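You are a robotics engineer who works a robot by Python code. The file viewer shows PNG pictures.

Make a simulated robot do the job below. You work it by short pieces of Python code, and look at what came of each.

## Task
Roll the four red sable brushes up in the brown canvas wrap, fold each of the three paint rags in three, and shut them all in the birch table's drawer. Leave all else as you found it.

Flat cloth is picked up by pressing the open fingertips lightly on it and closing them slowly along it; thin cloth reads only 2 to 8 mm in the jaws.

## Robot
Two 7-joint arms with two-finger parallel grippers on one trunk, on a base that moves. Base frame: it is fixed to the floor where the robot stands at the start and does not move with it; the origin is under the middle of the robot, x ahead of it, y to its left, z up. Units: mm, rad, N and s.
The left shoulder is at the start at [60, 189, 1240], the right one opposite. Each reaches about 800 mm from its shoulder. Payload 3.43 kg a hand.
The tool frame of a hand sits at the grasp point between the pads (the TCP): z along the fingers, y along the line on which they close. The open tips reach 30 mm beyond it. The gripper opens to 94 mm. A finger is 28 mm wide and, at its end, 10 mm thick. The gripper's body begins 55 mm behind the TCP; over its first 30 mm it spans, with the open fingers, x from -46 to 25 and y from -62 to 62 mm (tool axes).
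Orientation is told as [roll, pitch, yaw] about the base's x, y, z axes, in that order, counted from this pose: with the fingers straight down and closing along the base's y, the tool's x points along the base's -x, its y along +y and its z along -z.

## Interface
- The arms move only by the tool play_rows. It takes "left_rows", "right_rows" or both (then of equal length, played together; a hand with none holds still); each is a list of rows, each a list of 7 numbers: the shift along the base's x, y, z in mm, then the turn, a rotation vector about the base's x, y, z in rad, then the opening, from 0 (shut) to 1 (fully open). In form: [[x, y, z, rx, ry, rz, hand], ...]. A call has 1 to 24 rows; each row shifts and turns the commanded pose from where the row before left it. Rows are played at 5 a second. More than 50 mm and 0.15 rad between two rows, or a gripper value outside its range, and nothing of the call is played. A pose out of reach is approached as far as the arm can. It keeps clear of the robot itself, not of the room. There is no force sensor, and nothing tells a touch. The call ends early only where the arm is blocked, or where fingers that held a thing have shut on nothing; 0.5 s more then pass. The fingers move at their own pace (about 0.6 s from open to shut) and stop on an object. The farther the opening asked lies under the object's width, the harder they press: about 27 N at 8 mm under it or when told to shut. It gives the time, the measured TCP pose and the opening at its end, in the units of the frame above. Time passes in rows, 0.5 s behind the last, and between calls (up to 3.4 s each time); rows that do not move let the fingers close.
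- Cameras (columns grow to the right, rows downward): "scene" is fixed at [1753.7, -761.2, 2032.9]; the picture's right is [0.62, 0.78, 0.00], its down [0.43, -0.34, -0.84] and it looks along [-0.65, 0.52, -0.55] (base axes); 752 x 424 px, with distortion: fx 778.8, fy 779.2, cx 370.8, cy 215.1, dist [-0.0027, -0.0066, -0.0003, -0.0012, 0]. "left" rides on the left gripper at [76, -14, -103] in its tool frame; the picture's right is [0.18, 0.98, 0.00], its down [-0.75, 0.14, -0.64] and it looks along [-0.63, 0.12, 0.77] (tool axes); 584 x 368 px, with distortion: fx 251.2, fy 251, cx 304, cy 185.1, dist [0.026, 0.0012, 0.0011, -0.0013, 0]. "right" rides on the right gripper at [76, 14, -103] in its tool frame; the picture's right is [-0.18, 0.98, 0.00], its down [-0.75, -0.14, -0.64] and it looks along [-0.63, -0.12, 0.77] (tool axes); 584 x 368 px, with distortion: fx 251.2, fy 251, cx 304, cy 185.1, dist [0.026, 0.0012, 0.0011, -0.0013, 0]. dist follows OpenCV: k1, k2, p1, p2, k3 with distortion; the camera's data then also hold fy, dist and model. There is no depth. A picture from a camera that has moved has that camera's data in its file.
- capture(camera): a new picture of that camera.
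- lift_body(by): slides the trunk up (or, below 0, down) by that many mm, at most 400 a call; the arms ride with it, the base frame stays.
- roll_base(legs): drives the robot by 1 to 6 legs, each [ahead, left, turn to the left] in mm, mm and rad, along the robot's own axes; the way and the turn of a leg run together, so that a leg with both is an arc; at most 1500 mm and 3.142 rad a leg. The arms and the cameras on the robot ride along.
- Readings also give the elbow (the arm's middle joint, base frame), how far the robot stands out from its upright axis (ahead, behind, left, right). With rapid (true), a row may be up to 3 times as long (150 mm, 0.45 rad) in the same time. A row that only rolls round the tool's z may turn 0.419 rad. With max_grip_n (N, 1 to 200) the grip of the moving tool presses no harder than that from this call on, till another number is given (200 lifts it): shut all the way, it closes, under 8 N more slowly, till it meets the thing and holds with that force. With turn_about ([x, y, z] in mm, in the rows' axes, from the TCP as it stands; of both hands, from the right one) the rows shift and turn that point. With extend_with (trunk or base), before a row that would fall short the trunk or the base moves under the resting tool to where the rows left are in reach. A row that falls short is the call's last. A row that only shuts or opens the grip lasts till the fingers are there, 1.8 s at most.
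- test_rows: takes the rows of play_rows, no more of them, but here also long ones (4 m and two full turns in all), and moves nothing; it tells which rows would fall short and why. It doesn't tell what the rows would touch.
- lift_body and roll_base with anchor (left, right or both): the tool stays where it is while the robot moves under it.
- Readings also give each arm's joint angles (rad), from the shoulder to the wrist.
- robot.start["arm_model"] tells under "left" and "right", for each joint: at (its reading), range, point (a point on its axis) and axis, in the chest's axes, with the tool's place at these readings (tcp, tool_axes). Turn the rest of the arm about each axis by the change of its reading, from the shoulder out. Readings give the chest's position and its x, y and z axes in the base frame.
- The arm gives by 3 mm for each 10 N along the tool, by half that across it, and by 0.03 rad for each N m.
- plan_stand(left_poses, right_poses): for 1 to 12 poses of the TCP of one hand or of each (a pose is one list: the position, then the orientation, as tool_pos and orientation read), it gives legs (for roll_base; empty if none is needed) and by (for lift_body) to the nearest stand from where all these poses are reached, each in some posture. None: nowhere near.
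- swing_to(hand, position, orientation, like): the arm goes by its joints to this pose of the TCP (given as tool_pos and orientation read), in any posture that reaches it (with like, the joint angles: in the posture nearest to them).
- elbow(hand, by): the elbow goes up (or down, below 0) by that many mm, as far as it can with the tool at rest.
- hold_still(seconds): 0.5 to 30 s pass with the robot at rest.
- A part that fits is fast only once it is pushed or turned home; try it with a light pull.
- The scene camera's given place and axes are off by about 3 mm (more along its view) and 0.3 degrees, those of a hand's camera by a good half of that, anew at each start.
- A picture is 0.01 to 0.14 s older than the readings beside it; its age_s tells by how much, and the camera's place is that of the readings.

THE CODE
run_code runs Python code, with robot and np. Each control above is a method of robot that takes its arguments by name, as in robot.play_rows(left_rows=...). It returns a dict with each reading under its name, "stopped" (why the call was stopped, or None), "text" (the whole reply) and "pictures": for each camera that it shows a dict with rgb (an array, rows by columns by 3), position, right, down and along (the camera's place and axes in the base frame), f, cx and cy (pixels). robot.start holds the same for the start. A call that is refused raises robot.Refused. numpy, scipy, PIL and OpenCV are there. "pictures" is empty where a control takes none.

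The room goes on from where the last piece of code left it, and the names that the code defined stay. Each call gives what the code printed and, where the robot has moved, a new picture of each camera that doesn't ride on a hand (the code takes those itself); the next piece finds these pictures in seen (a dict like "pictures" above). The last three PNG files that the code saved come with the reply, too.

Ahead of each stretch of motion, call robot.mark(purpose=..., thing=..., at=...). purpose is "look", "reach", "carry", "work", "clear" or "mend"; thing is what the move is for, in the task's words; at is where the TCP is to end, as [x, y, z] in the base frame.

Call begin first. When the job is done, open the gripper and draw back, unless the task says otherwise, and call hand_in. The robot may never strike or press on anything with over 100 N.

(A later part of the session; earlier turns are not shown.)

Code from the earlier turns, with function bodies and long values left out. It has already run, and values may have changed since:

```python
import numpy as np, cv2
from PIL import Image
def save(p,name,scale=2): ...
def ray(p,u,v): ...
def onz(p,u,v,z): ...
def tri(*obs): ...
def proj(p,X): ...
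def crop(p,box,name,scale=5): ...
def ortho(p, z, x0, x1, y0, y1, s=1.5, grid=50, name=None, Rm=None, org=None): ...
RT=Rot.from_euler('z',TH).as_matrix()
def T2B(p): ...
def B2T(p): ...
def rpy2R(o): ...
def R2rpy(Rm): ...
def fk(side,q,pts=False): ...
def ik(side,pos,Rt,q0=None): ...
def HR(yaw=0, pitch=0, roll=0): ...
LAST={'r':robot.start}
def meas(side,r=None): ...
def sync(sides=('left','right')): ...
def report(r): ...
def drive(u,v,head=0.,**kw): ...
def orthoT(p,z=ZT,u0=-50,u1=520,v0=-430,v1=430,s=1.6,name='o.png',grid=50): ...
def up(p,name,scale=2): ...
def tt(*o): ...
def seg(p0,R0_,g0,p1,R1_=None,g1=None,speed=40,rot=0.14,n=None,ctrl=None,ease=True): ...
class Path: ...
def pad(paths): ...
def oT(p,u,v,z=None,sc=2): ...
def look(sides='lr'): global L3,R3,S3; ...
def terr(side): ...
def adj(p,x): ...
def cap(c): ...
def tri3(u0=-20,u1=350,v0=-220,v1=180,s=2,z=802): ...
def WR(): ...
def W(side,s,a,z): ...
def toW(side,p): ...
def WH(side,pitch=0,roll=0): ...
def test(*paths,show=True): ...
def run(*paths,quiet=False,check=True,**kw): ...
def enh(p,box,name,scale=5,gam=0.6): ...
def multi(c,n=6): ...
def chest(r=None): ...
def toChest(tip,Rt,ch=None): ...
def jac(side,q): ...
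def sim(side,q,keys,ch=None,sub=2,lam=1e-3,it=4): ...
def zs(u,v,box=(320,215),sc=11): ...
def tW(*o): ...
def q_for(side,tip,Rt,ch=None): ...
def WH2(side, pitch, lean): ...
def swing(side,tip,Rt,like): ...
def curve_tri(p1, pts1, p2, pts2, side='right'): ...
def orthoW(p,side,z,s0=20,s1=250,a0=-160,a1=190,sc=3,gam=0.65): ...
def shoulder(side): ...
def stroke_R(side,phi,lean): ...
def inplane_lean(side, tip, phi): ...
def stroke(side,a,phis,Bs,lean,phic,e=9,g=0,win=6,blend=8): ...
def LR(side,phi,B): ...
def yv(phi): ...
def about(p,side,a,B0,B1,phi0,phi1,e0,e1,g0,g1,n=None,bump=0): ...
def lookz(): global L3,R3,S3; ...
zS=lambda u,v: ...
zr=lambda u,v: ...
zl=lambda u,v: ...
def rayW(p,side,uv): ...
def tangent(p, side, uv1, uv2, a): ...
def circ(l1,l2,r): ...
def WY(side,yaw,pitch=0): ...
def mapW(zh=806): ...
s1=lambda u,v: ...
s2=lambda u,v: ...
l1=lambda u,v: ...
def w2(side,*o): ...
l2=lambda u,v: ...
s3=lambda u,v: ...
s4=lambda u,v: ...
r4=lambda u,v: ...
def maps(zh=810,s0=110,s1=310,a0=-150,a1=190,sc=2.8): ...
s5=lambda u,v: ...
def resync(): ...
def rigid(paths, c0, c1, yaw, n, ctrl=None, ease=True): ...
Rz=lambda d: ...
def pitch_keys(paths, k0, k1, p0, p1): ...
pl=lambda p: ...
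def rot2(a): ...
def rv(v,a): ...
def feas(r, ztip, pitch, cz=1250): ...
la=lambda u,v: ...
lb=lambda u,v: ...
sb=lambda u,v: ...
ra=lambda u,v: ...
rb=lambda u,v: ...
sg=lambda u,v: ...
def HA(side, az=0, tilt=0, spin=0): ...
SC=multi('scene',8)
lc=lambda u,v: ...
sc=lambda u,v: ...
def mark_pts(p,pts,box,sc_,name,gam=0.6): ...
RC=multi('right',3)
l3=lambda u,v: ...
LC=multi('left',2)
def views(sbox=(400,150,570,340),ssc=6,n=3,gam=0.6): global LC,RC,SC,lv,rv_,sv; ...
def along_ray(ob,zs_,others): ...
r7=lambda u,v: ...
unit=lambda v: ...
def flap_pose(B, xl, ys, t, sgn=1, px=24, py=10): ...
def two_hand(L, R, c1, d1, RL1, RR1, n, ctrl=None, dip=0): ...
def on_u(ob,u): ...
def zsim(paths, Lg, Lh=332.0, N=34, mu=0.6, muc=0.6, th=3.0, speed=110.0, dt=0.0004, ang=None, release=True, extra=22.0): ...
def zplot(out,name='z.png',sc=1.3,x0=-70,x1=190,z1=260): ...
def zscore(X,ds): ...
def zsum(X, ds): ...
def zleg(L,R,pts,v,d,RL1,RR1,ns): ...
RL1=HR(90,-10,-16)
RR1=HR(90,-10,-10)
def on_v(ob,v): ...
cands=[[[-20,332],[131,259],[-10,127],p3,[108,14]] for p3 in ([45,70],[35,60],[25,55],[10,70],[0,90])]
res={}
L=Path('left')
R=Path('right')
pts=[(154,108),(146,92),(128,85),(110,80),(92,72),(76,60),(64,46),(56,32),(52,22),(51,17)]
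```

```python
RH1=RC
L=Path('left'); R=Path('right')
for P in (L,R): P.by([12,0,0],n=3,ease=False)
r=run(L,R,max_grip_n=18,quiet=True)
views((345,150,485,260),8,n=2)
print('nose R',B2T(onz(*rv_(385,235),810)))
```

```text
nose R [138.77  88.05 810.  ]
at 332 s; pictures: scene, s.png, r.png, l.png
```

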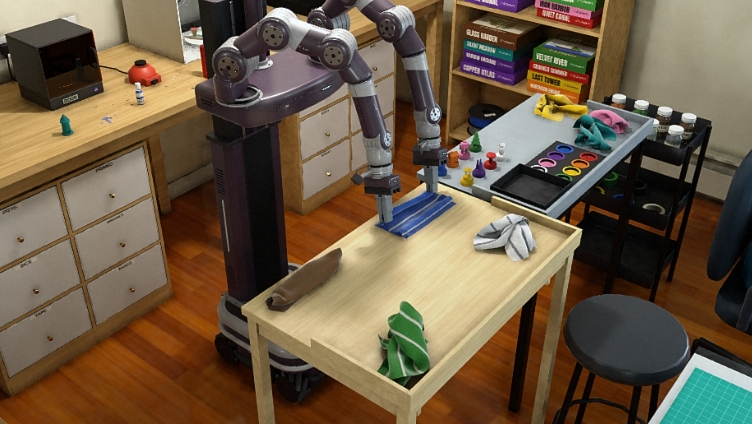

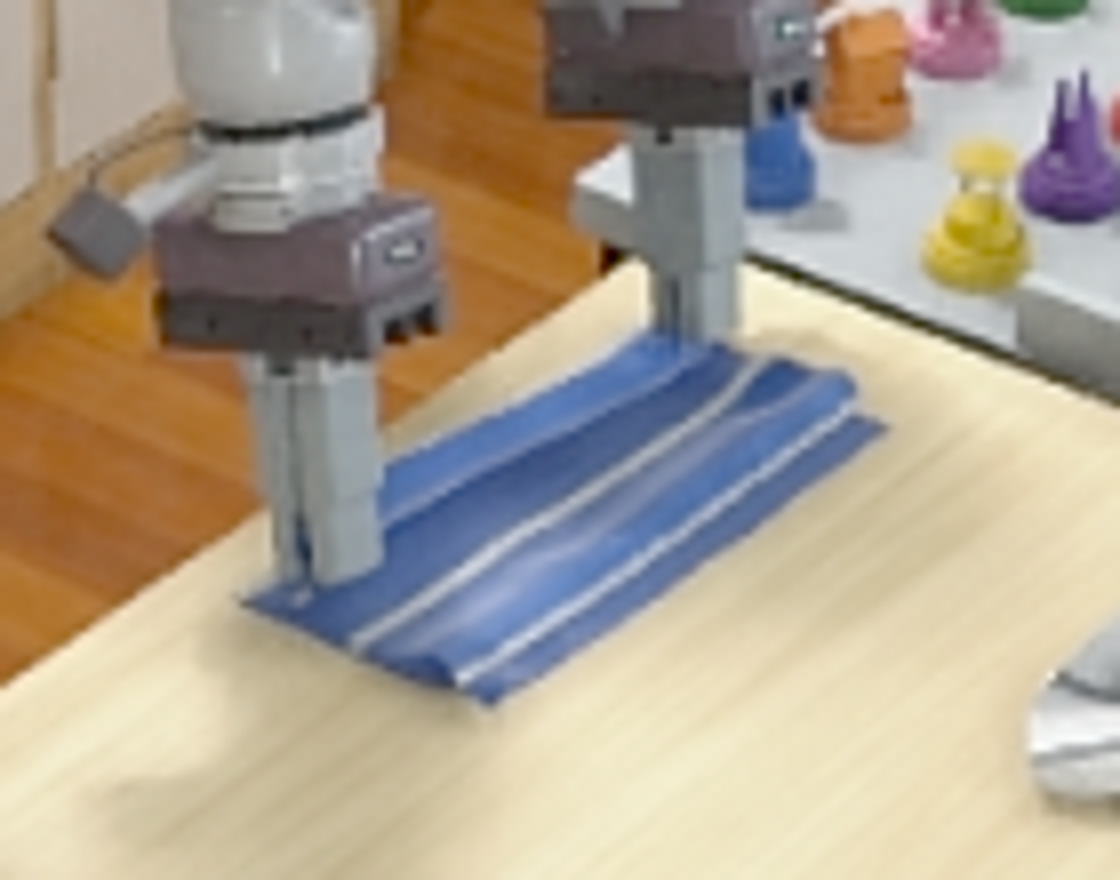

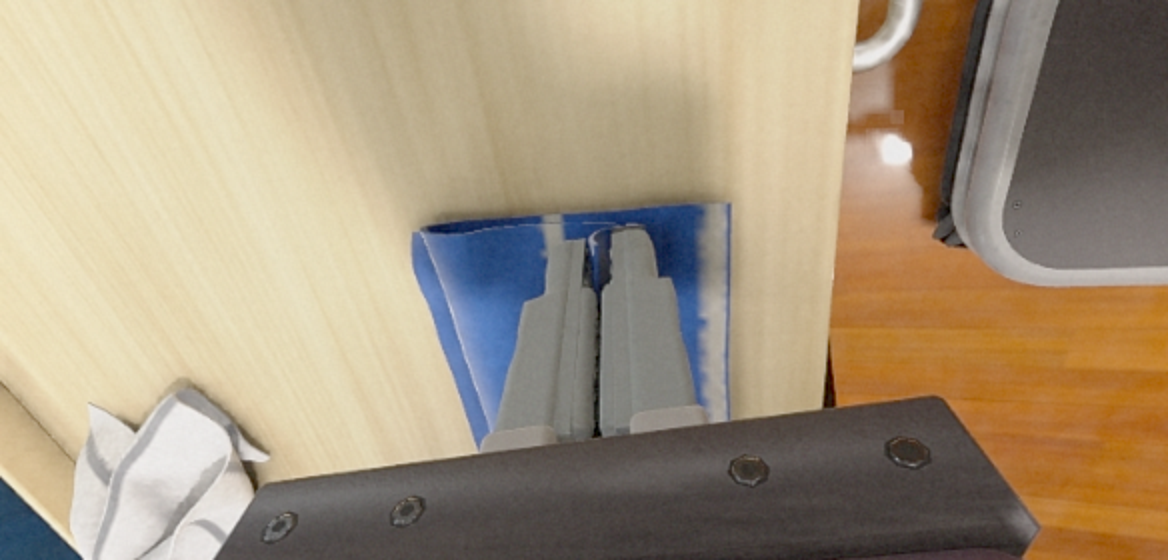

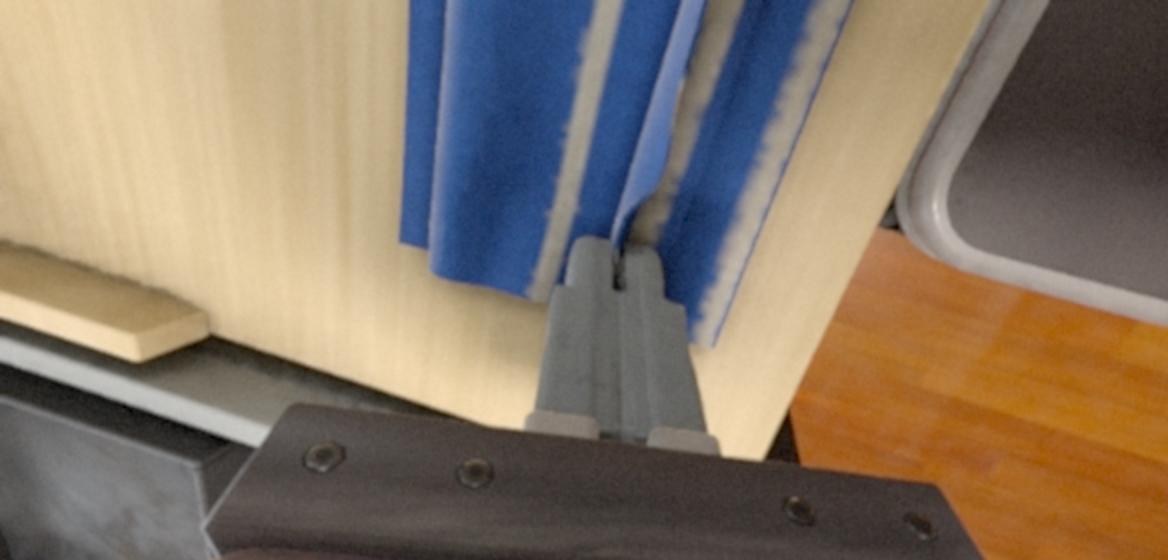

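```python
L=Path('left'); R=Path('right')
for P in (L,R): P.by([-17,0,0],n=3,ease=False).by([-12,0,1],g=28,n=3,ease=False).by([-14,0,6],g=32,n=2,ease=False)
L.by([25,-15,70],HR(90,-10,0),40,n=5,ctrl=[L.cur[0]+[-15,0,40]]); R.by([25,-15,70],HR(90,-8,0),40,n=5,ctrl=[R.cur[0]+[-15,0,40]])
for s,P in (('left',L),('right',R)):
    print(s); print(np.round(sim(s,LAST['r'][s+'_joint angles'],P.k)[[0,5,8,10,-1]],2))
robot.mark(purpose='clear',thing='blue paint rag',at=T2B(R.cur[0]+[0,0,30]).tolist())
r=run(L,R,max_grip_n=18)
views((345,150,485,260),8,n=3)
```

```text
left
[[ 0.06  0.67  1.19  0.96  1.34  0.23  0.23  0.  ]
 [ 0.07  0.55  1.36  0.92  1.41  0.23  0.16  0.  ]
 [ 0.04  0.43  1.37  1.05  1.39  0.18  0.18  0.  ]
 [-0.03  0.53  0.94  1.43  1.28  0.08  0.35  0.  ]
 [-0.11  1.1  -0.22  2.07  2.47 -0.03 -0.8   0.  ]]
right
[[-0.48  0.93  0.68  1.26 -1.25  0.3   0.11  0.  ]
 [-0.51  0.84  0.82  1.25 -1.34  0.29  0.23  0.  ]
 [-0.51  0.73  0.86  1.34 -1.34  0.25  0.24  0.  ]
 [-0.43  0.77  0.55  1.61 -1.16  0.16 -0.    0.  ]
 [-0.34  1.09 -0.17  1.98 -0.42  0.12 -0.82  0.  ]]
left tip [ 52.1  297.6  898.16] err [ 0.6  -0.9   1.66] 0.4deg gap 39.6 q [-0.12, 0.58, 0.75, 1.48, -0.15, 0.16, 1.83]
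right tip [ 37.6   86.16 895.89] err [-0.9  -1.34  1.39] 0.2deg gap 38.6 q [-0.33, 1.06, -0.13, 1.98, -0.4, 0.11, -0.84]
t 336.6 stopped None chest z 1237.7
at 337 s; pictures: scene, s.png, r.png, l.png
```

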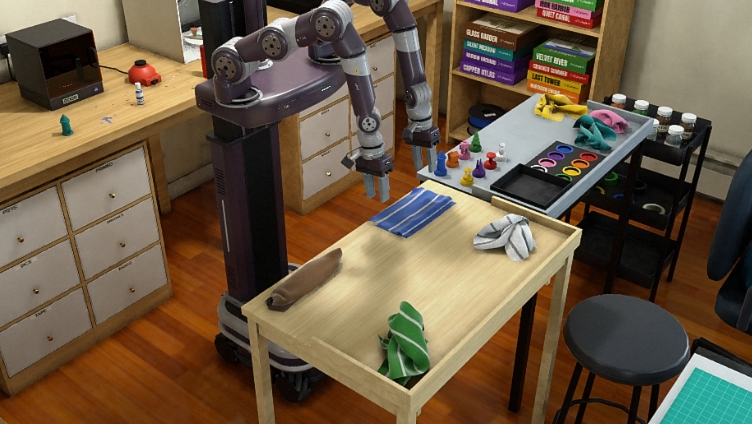

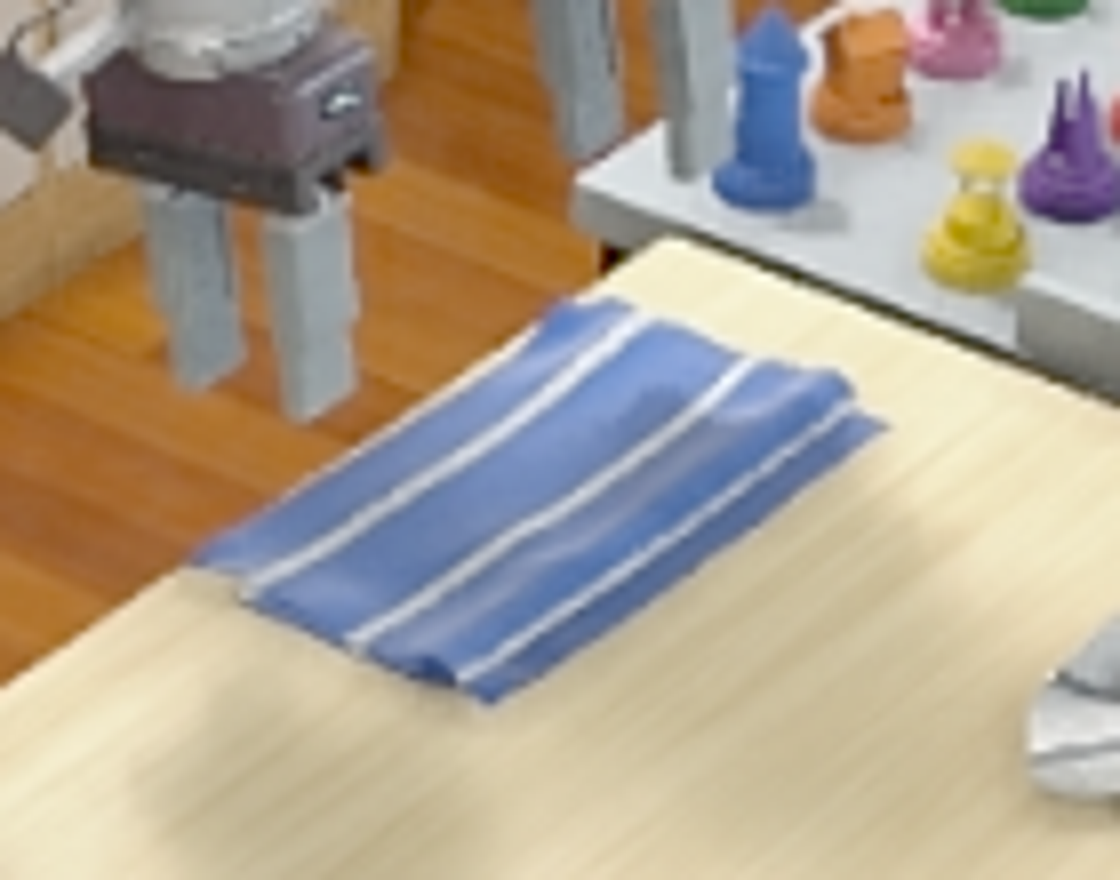

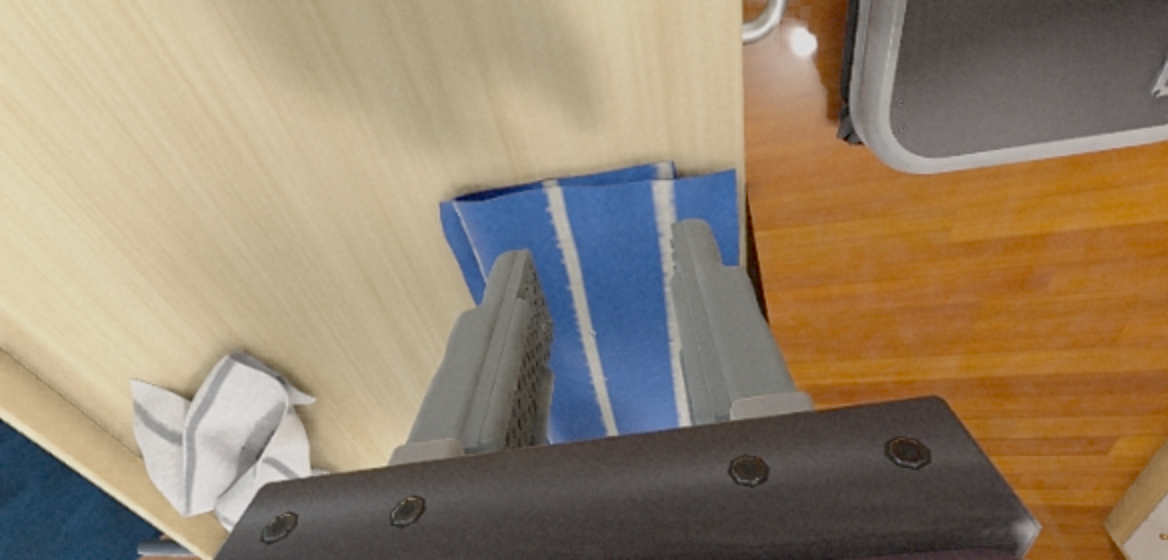

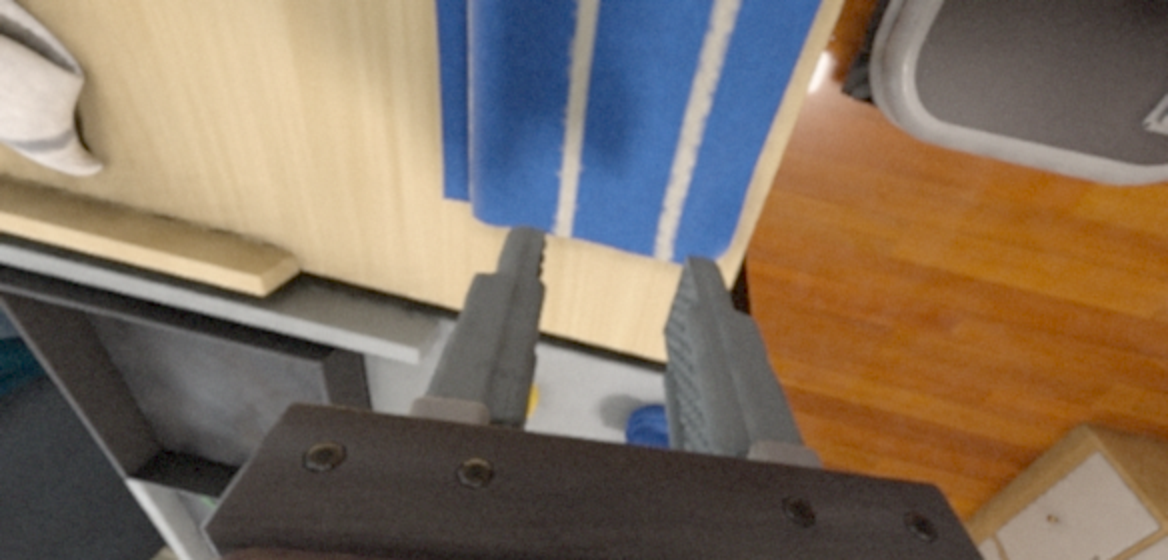

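```python
def tri4(u0,u1,v0,v1,z=806,s=2.4):
    a=orthoT(SC,z,u0,u1,v0,v1,s,None,25); b=orthoT(LC,z+3,u0,u1,v0,v1,s,None,25); c=orthoT(RC,z,u0,u1,v0,v1,s,None,25)
    Image.fromarray(np.vstack([np.hstack([b,c]),np.hstack([a,np.zeros_like(a)])])).save('o.png')
tri4(-30,180,60,360)
RH2=RC
```

```text
at 337 s; pictures: o.png
```

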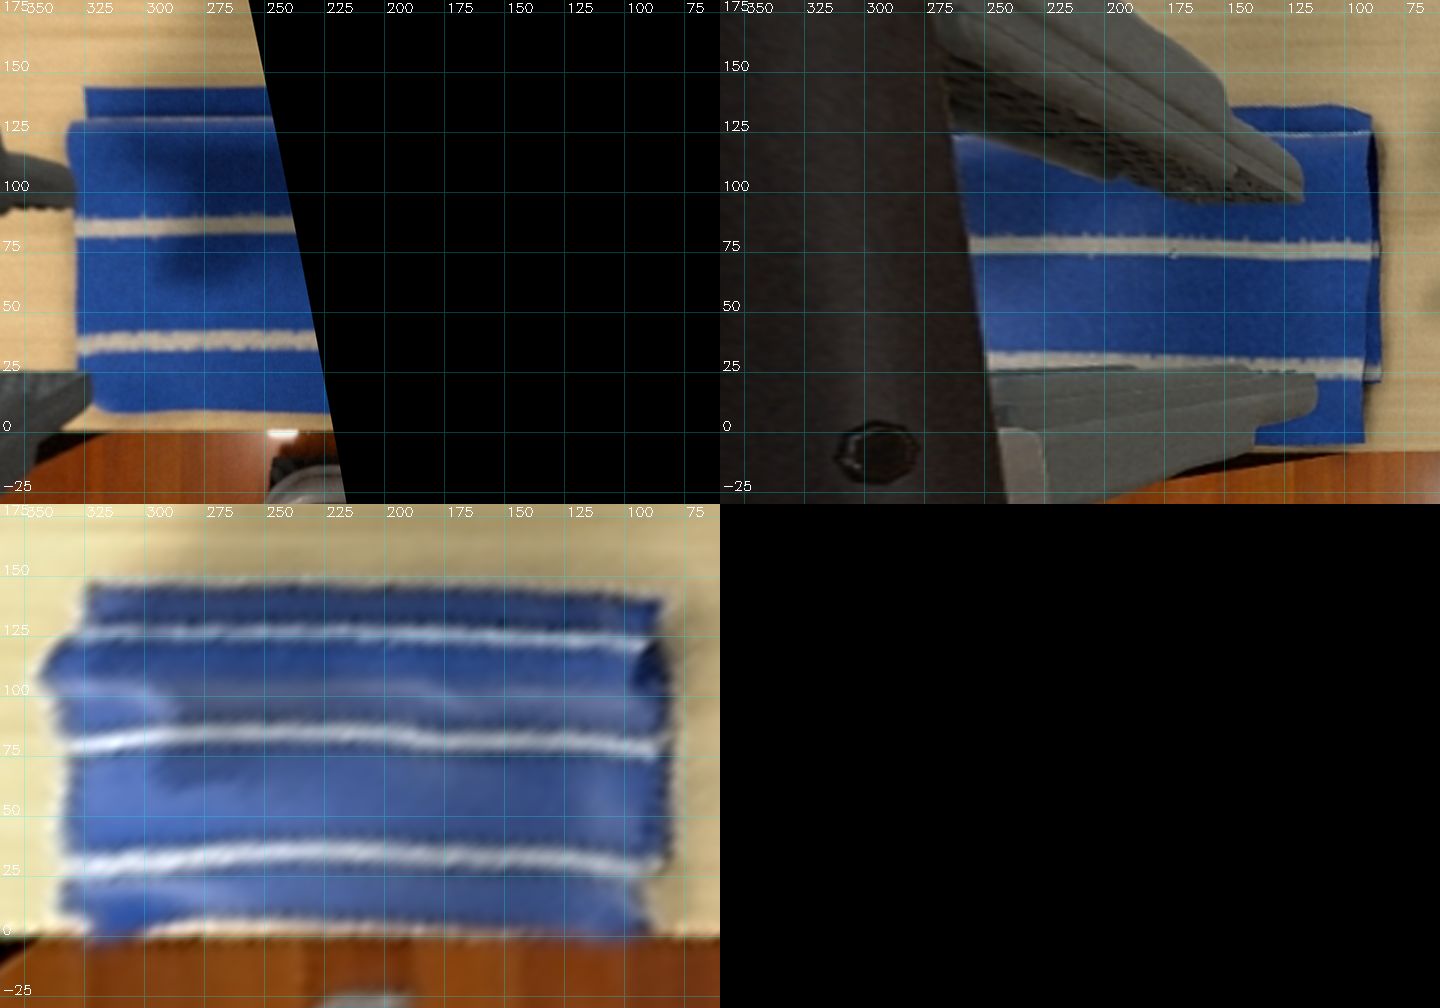

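```python
L=Path('left'); R=Path('right')
RL1=HR(90,-9,-6); RR1=HR(90,-9,-4)
RL1=HR(90,-9,0); RR1=HR(90,-9,0)
L.to([26,292,807],RL1,50,n=6,ctrl=[[24,292,860]]); R.to([13,122,805.2],RR1,50,n=6,ctrl=[[11,120,860]])
L2=Path('left');R2=Path('right');L2.k=list(L.k);R2.k=list(R.k);L2.by([30,0,0],n=6);R2.by([30,0,0],n=6)
for s,P in (('left',L2),('right',R2)):
    print(s); print(np.round(sim(s,LAST['r'][s+'_joint angles'],P.k)[[0,2,5,-1]],2))
```

```text
left
[[-0.11  0.61  0.76  1.47 -0.13  0.13  1.81  0.  ]
 [-0.12  0.65  0.86  1.4  -0.24  0.08  1.93  0.  ]
 [-0.13  0.76  0.96  1.21 -0.32  0.06  2.01  0.  ]
 [-0.12  0.9   0.73  1.26 -0.18  0.09  1.86  0.  ]]
right
[[-0.36  1.07 -0.1   1.95 -0.57  0.1  -0.64  0.  ]
 [-0.42  0.99  0.22  1.76 -1.02  0.07 -0.13  0.  ]
 [-0.45  0.98  0.56  1.44 -1.16  0.08  0.04  0.  ]
 [-0.42  1.26  0.04  1.65 -0.93  0.08 -0.23  0.  ]]
at 337 s; pictures: none, as the robot has not moved
```

```python
L=Path('left'); R=Path('right')
RL1=HR(90,-8,-5); RR1=HR(90,-8,-5)
L.to([28,290,807.8],RL1,54,n=6,ctrl=[[24,292,860]]); R.to([15,122,806],RR1,54,n=6,ctrl=[[11,120,860]])
for s,P in (('left',L),('right',R)):
    print(s); print(np.round(sim(s,LAST['r'][s+'_joint angles'],P.k)[[0,2,5]],2))
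robot.mark(purpose='mend',thing='blue paint rag',at=T2B([45,122,836]).tolist())
r=run(L,R,max_grip_n=18)
views((345,150,485,260),8,n=2); enh(RC,(150,40,450,230),'r.png',4); enh(LC,(150,40,450,230),'l.png',4)
```

```text
left
[[-0.1   0.62  0.73  1.49 -0.01  0.12  1.67  0.  ]
 [-0.1   0.64  0.88  1.37  0.32  0.1   1.35  0.  ]
 [-0.08  0.69  1.11  1.06  0.53  0.15  1.13  0.  ]]
right
[[-0.37  1.07 -0.1   1.95 -0.59  0.12 -0.61  0.  ]
 [-0.44  1.08  0.05  1.83 -0.96  0.12 -0.18  0.  ]
 [-0.49  1.19  0.16  1.64 -1.08  0.16 -0.01  0.  ]]
left tip [ 28.71 288.76 809.31] err [ 0.71 -1.24  1.51] 0.2deg gap 53.5 q [-0.09, 0.68, 1.13, 1.06, 0.52, 0.15, 1.15]
right tip [ 14.14 121.1  806.89] err [-0.86 -0.9   0.89] 0.3deg gap 53.8 q [-0.48, 1.12, 0.27, 1.59, -1.09, 0.15, -0.01]
t 338.3 stopped None chest z 1237.8
at 338 s; pictures: scene, s.png, r.png, l.png
```

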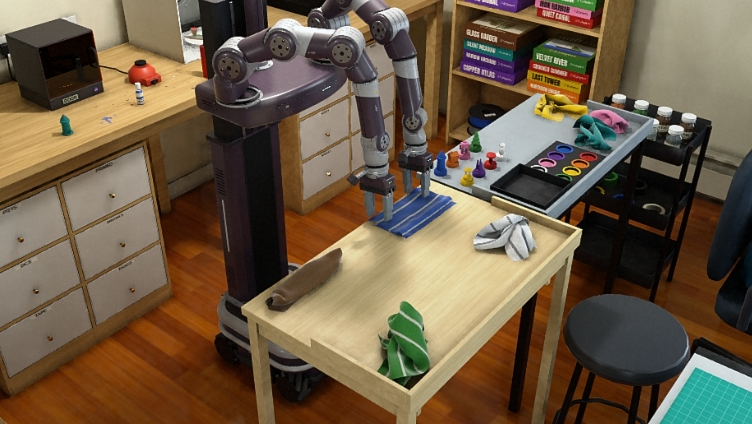

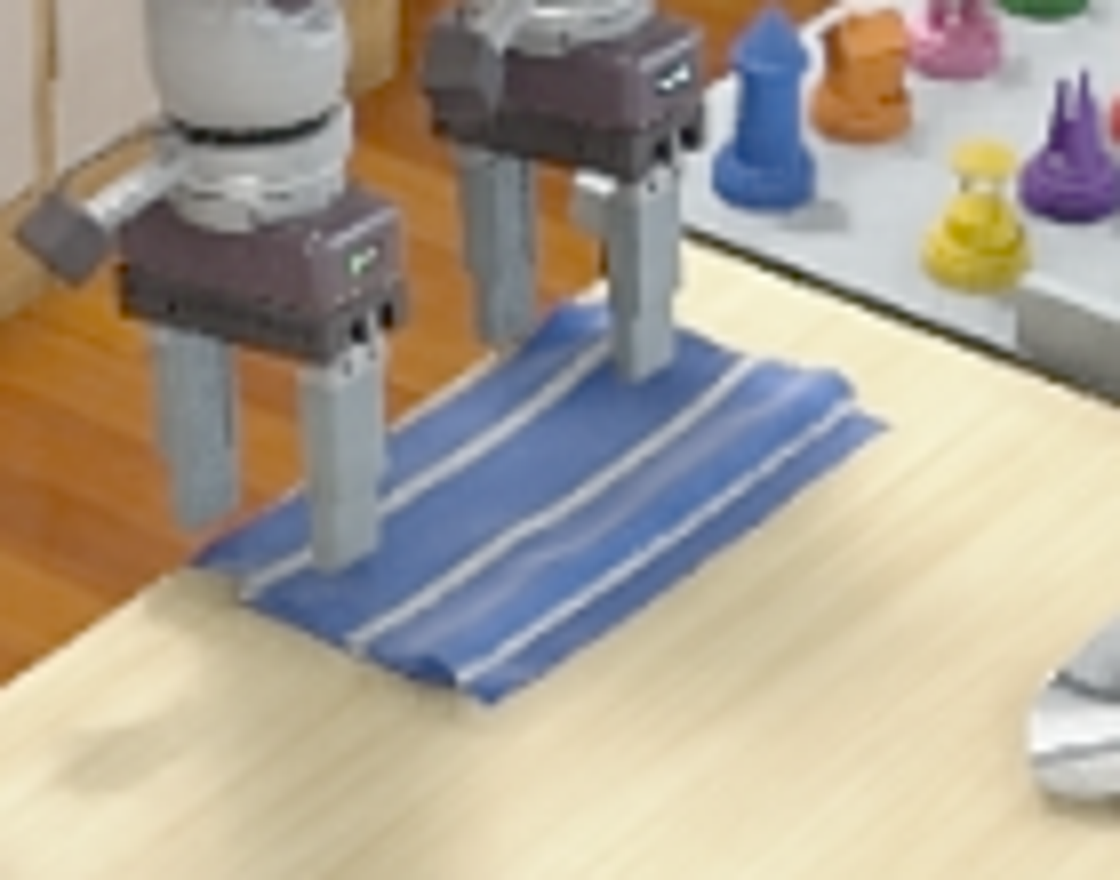

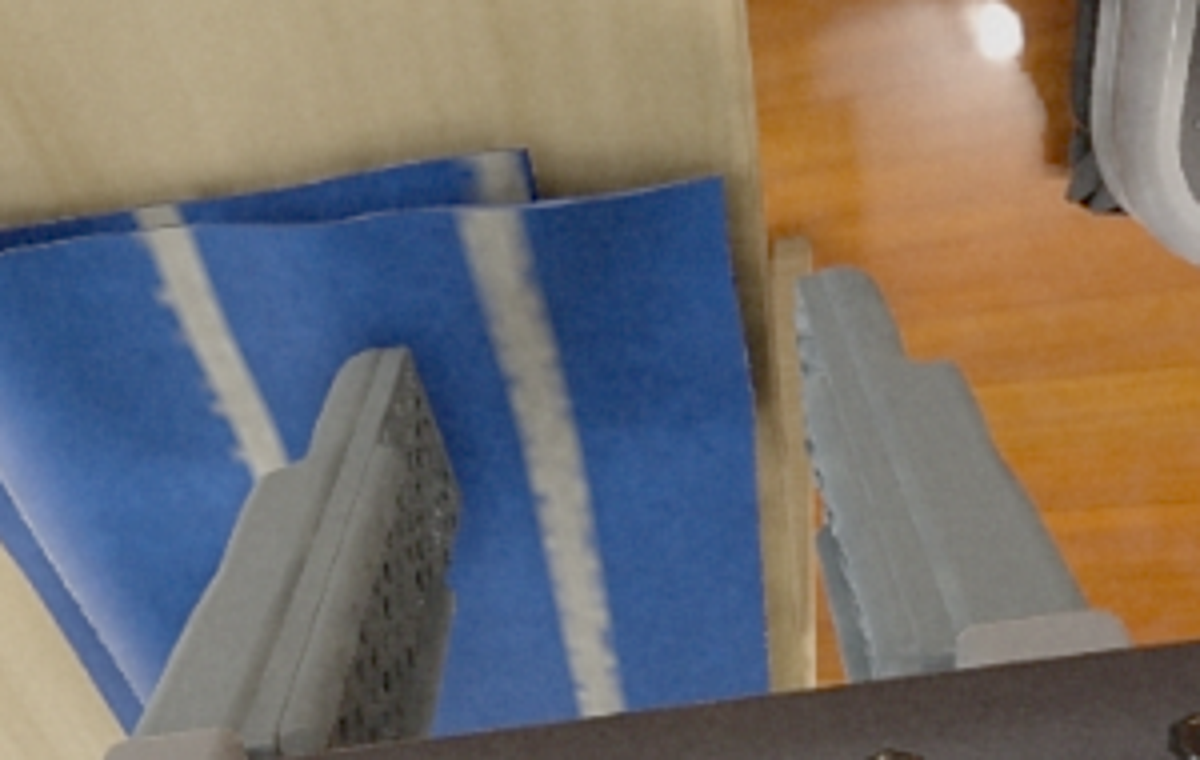

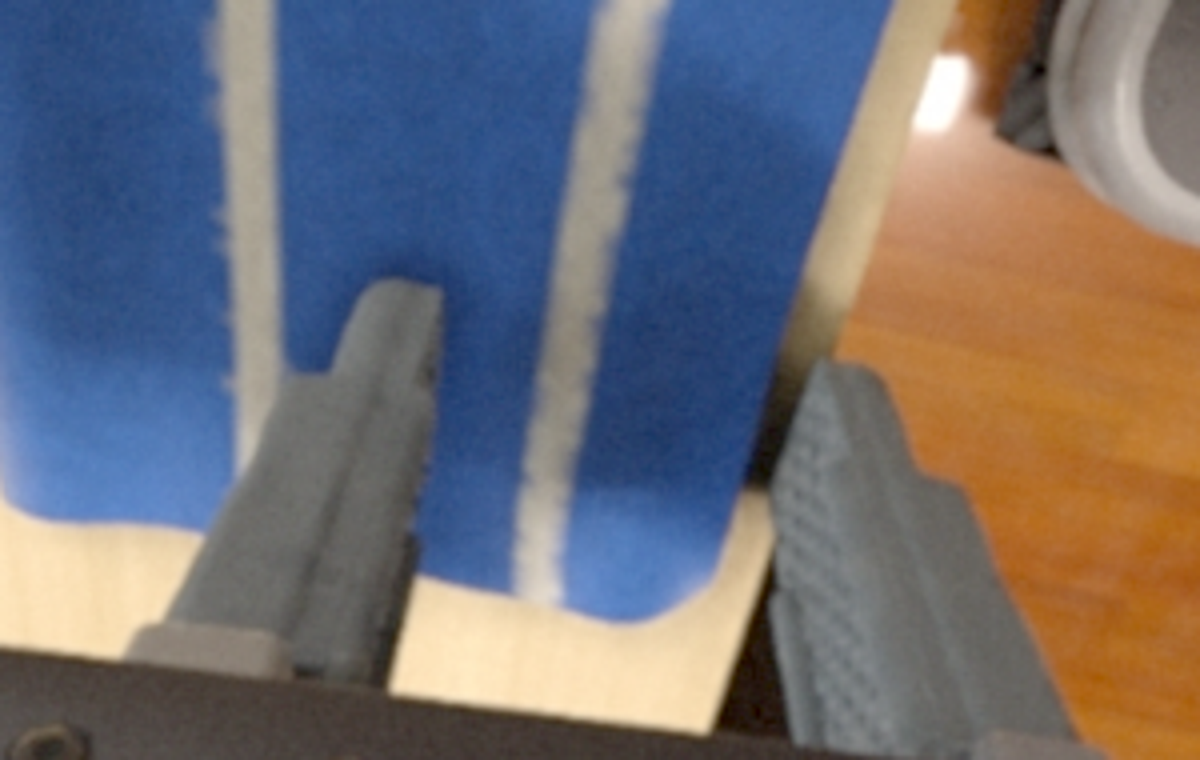

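```python
L=Path('left'); R=Path('right')
for P in (L,R): P.by([18,0,-0.5],n=5,ease=False)
r=run(L,R,max_grip_n=18)
views((345,150,485,260),8,n=2); enh(RC,(100,40,450,230),'r.png',3); enh(LC,(100,40,450,230),'l.png',3)
```

```text
left tip [ 45.43 289.18 809.1 ] err [-0.57 -0.82  1.8 ] 0.2deg gap 53.5 q [-0.08, 0.76, 1.01, 1.07, 0.44, 0.18, 1.22]
right tip [ 30.23 121.54 806.97] err [-2.77 -0.46  1.47] 0.5deg gap 54.0 q [-0.46, 1.22, 0.1, 1.62, -0.89, 0.17, -0.23]
t 339.6 stopped None chest z 1238.2
at 340 s; pictures: scene, s.png, r.png, l.png
```

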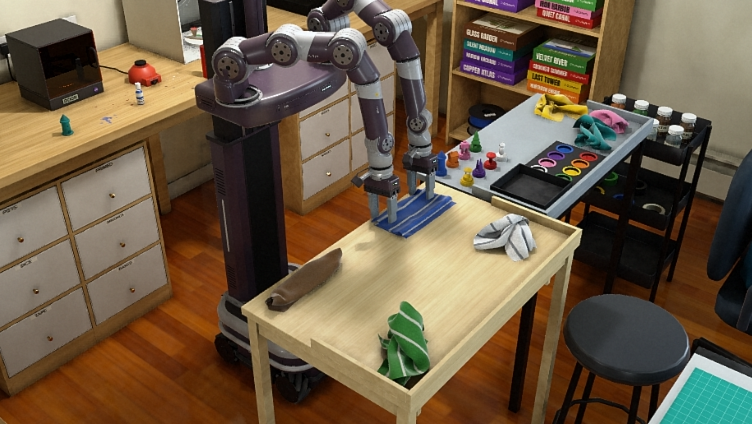

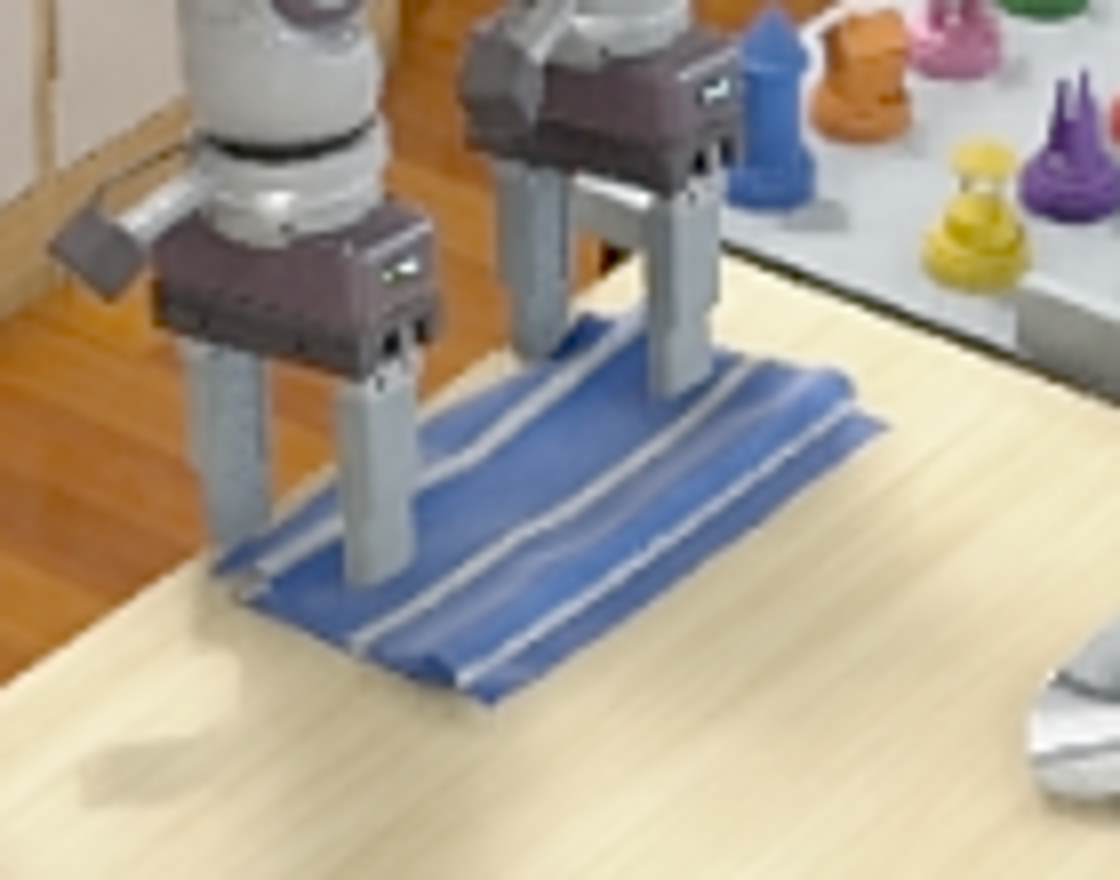

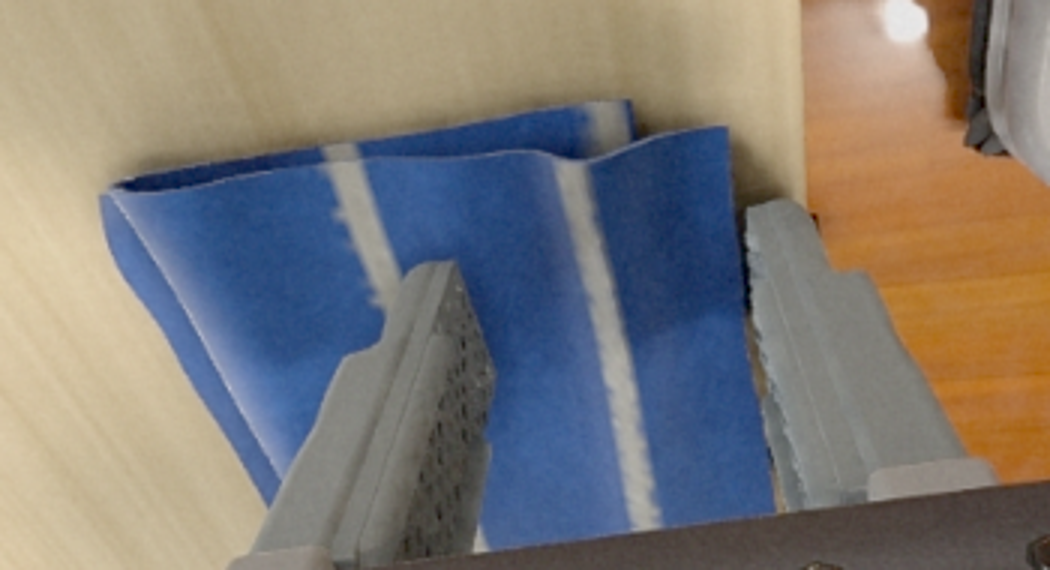

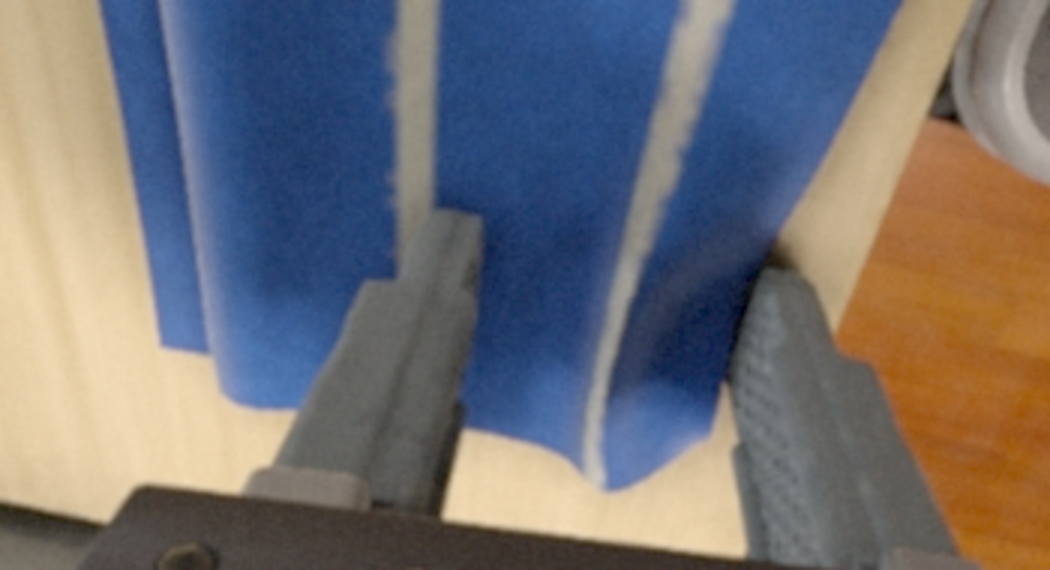

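```python
L=Path('left'); R=Path('right')
RL1=HR(90,-6,-4); RR1=HR(90,-6,-4)
L.to([40,290,807.6],RL1,26,n=4,ease=False).to([36,290,809.2],RL1,0,n=4,ease=False).wait(2)
R.to([27,122,805.8],RR1,26,n=4,ease=False).to([23,122,807.6],RR1,0,n=4,ease=False).wait(2)
try: r=run(L,R,max_grip_n=18)
except RuntimeError: pass
views((345,150,485,260),8,n=2); enh(RC,(100,40,450,230),'r.png',3); enh(LC,(100,40,450,230),'l.png',3)
```

```text
left tip [ 36.42 288.92 811.63] err [ 0.42 -1.08  2.43] 0.2deg gap 6.2 q [-0.09, 0.78, 0.93, 1.16, 0.34, 0.18, 1.32]
right tip [ 23.14 122.65 811.24] err [0.14 0.65 3.64] 0.5deg gap 3.4 q [-0.46, 1.23, 0.04, 1.68, -0.74, 0.15, -0.37]
t 342.2 stopped None chest z 1238.2
at 342 s; pictures: scene, s.png, r.png, l.png
```

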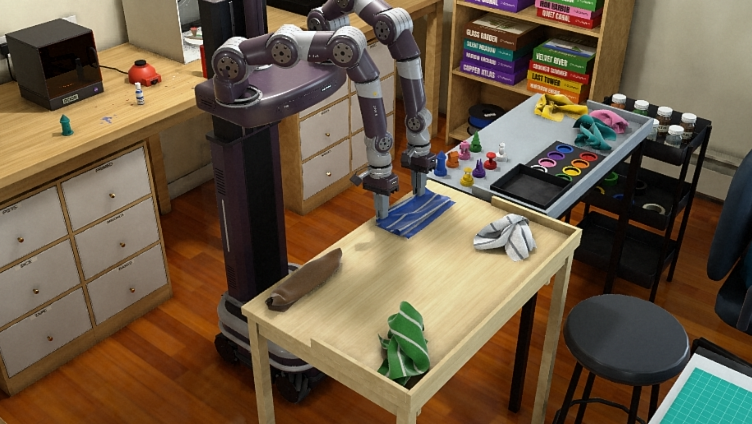

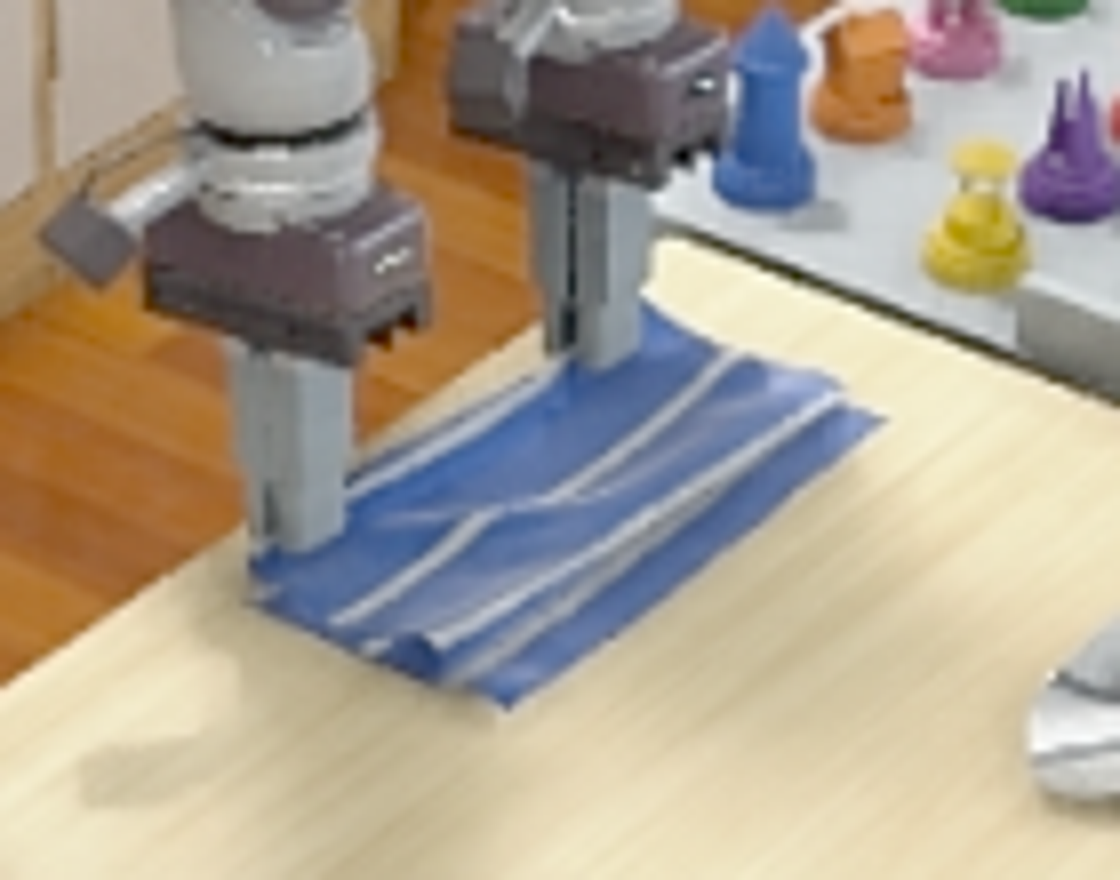

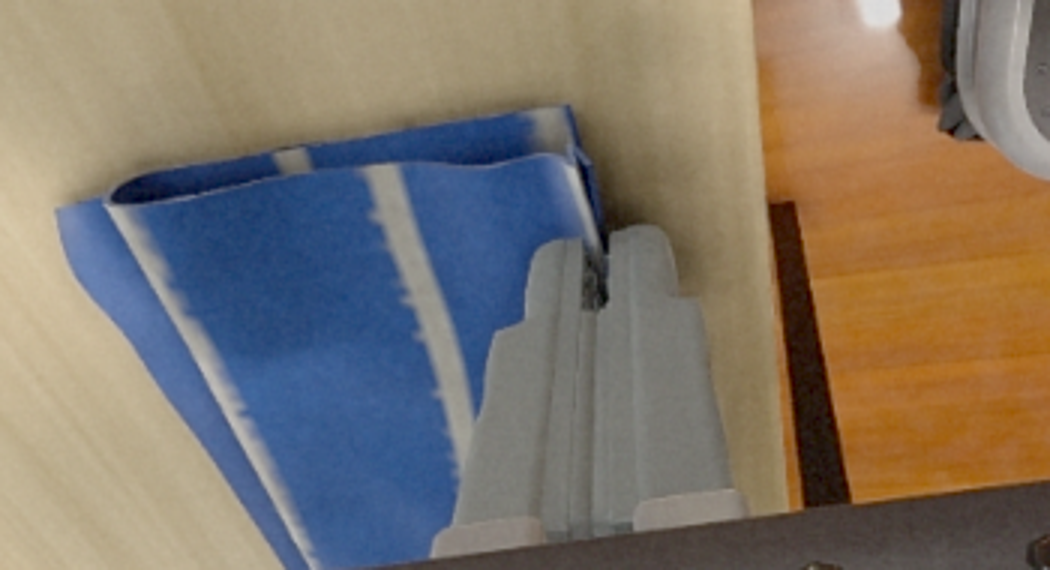

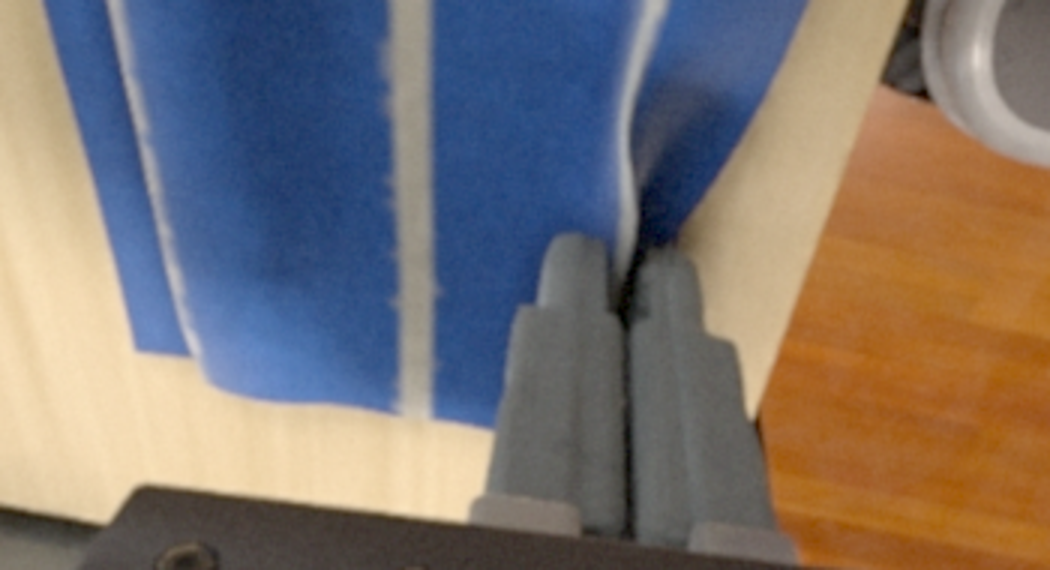

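```python
L=Path('left'); R=Path('right')
for P in (L,R): P.by([22,0,32],n=5,ctrl=[P.cur[0]+[4,0,20]])
r=run(L,R,max_grip_n=18)
views((345,150,485,260),8,n=2); enh(RC,(100,40,450,230),'r.png',3); enh(LC,(100,40,450,230),'l.png',3)
```

```text
left tip [ 57.89 289.49 842.93] err [-0.11 -0.51  1.73] 0.3deg gap 3.1 q [-0.09, 0.75, 0.84, 1.2, 0.25, 0.26, 1.42]
right tip [ 43.94 121.51 840.73] err [-1.06 -0.49  1.13] 0.4deg gap 2.9 q [-0.43, 1.22, -0.06, 1.71, -0.47, 0.23, -0.68]
t 343.7 stopped None chest z 1238.0
at 344 s; pictures: scene, s.png, r.png, l.png
```

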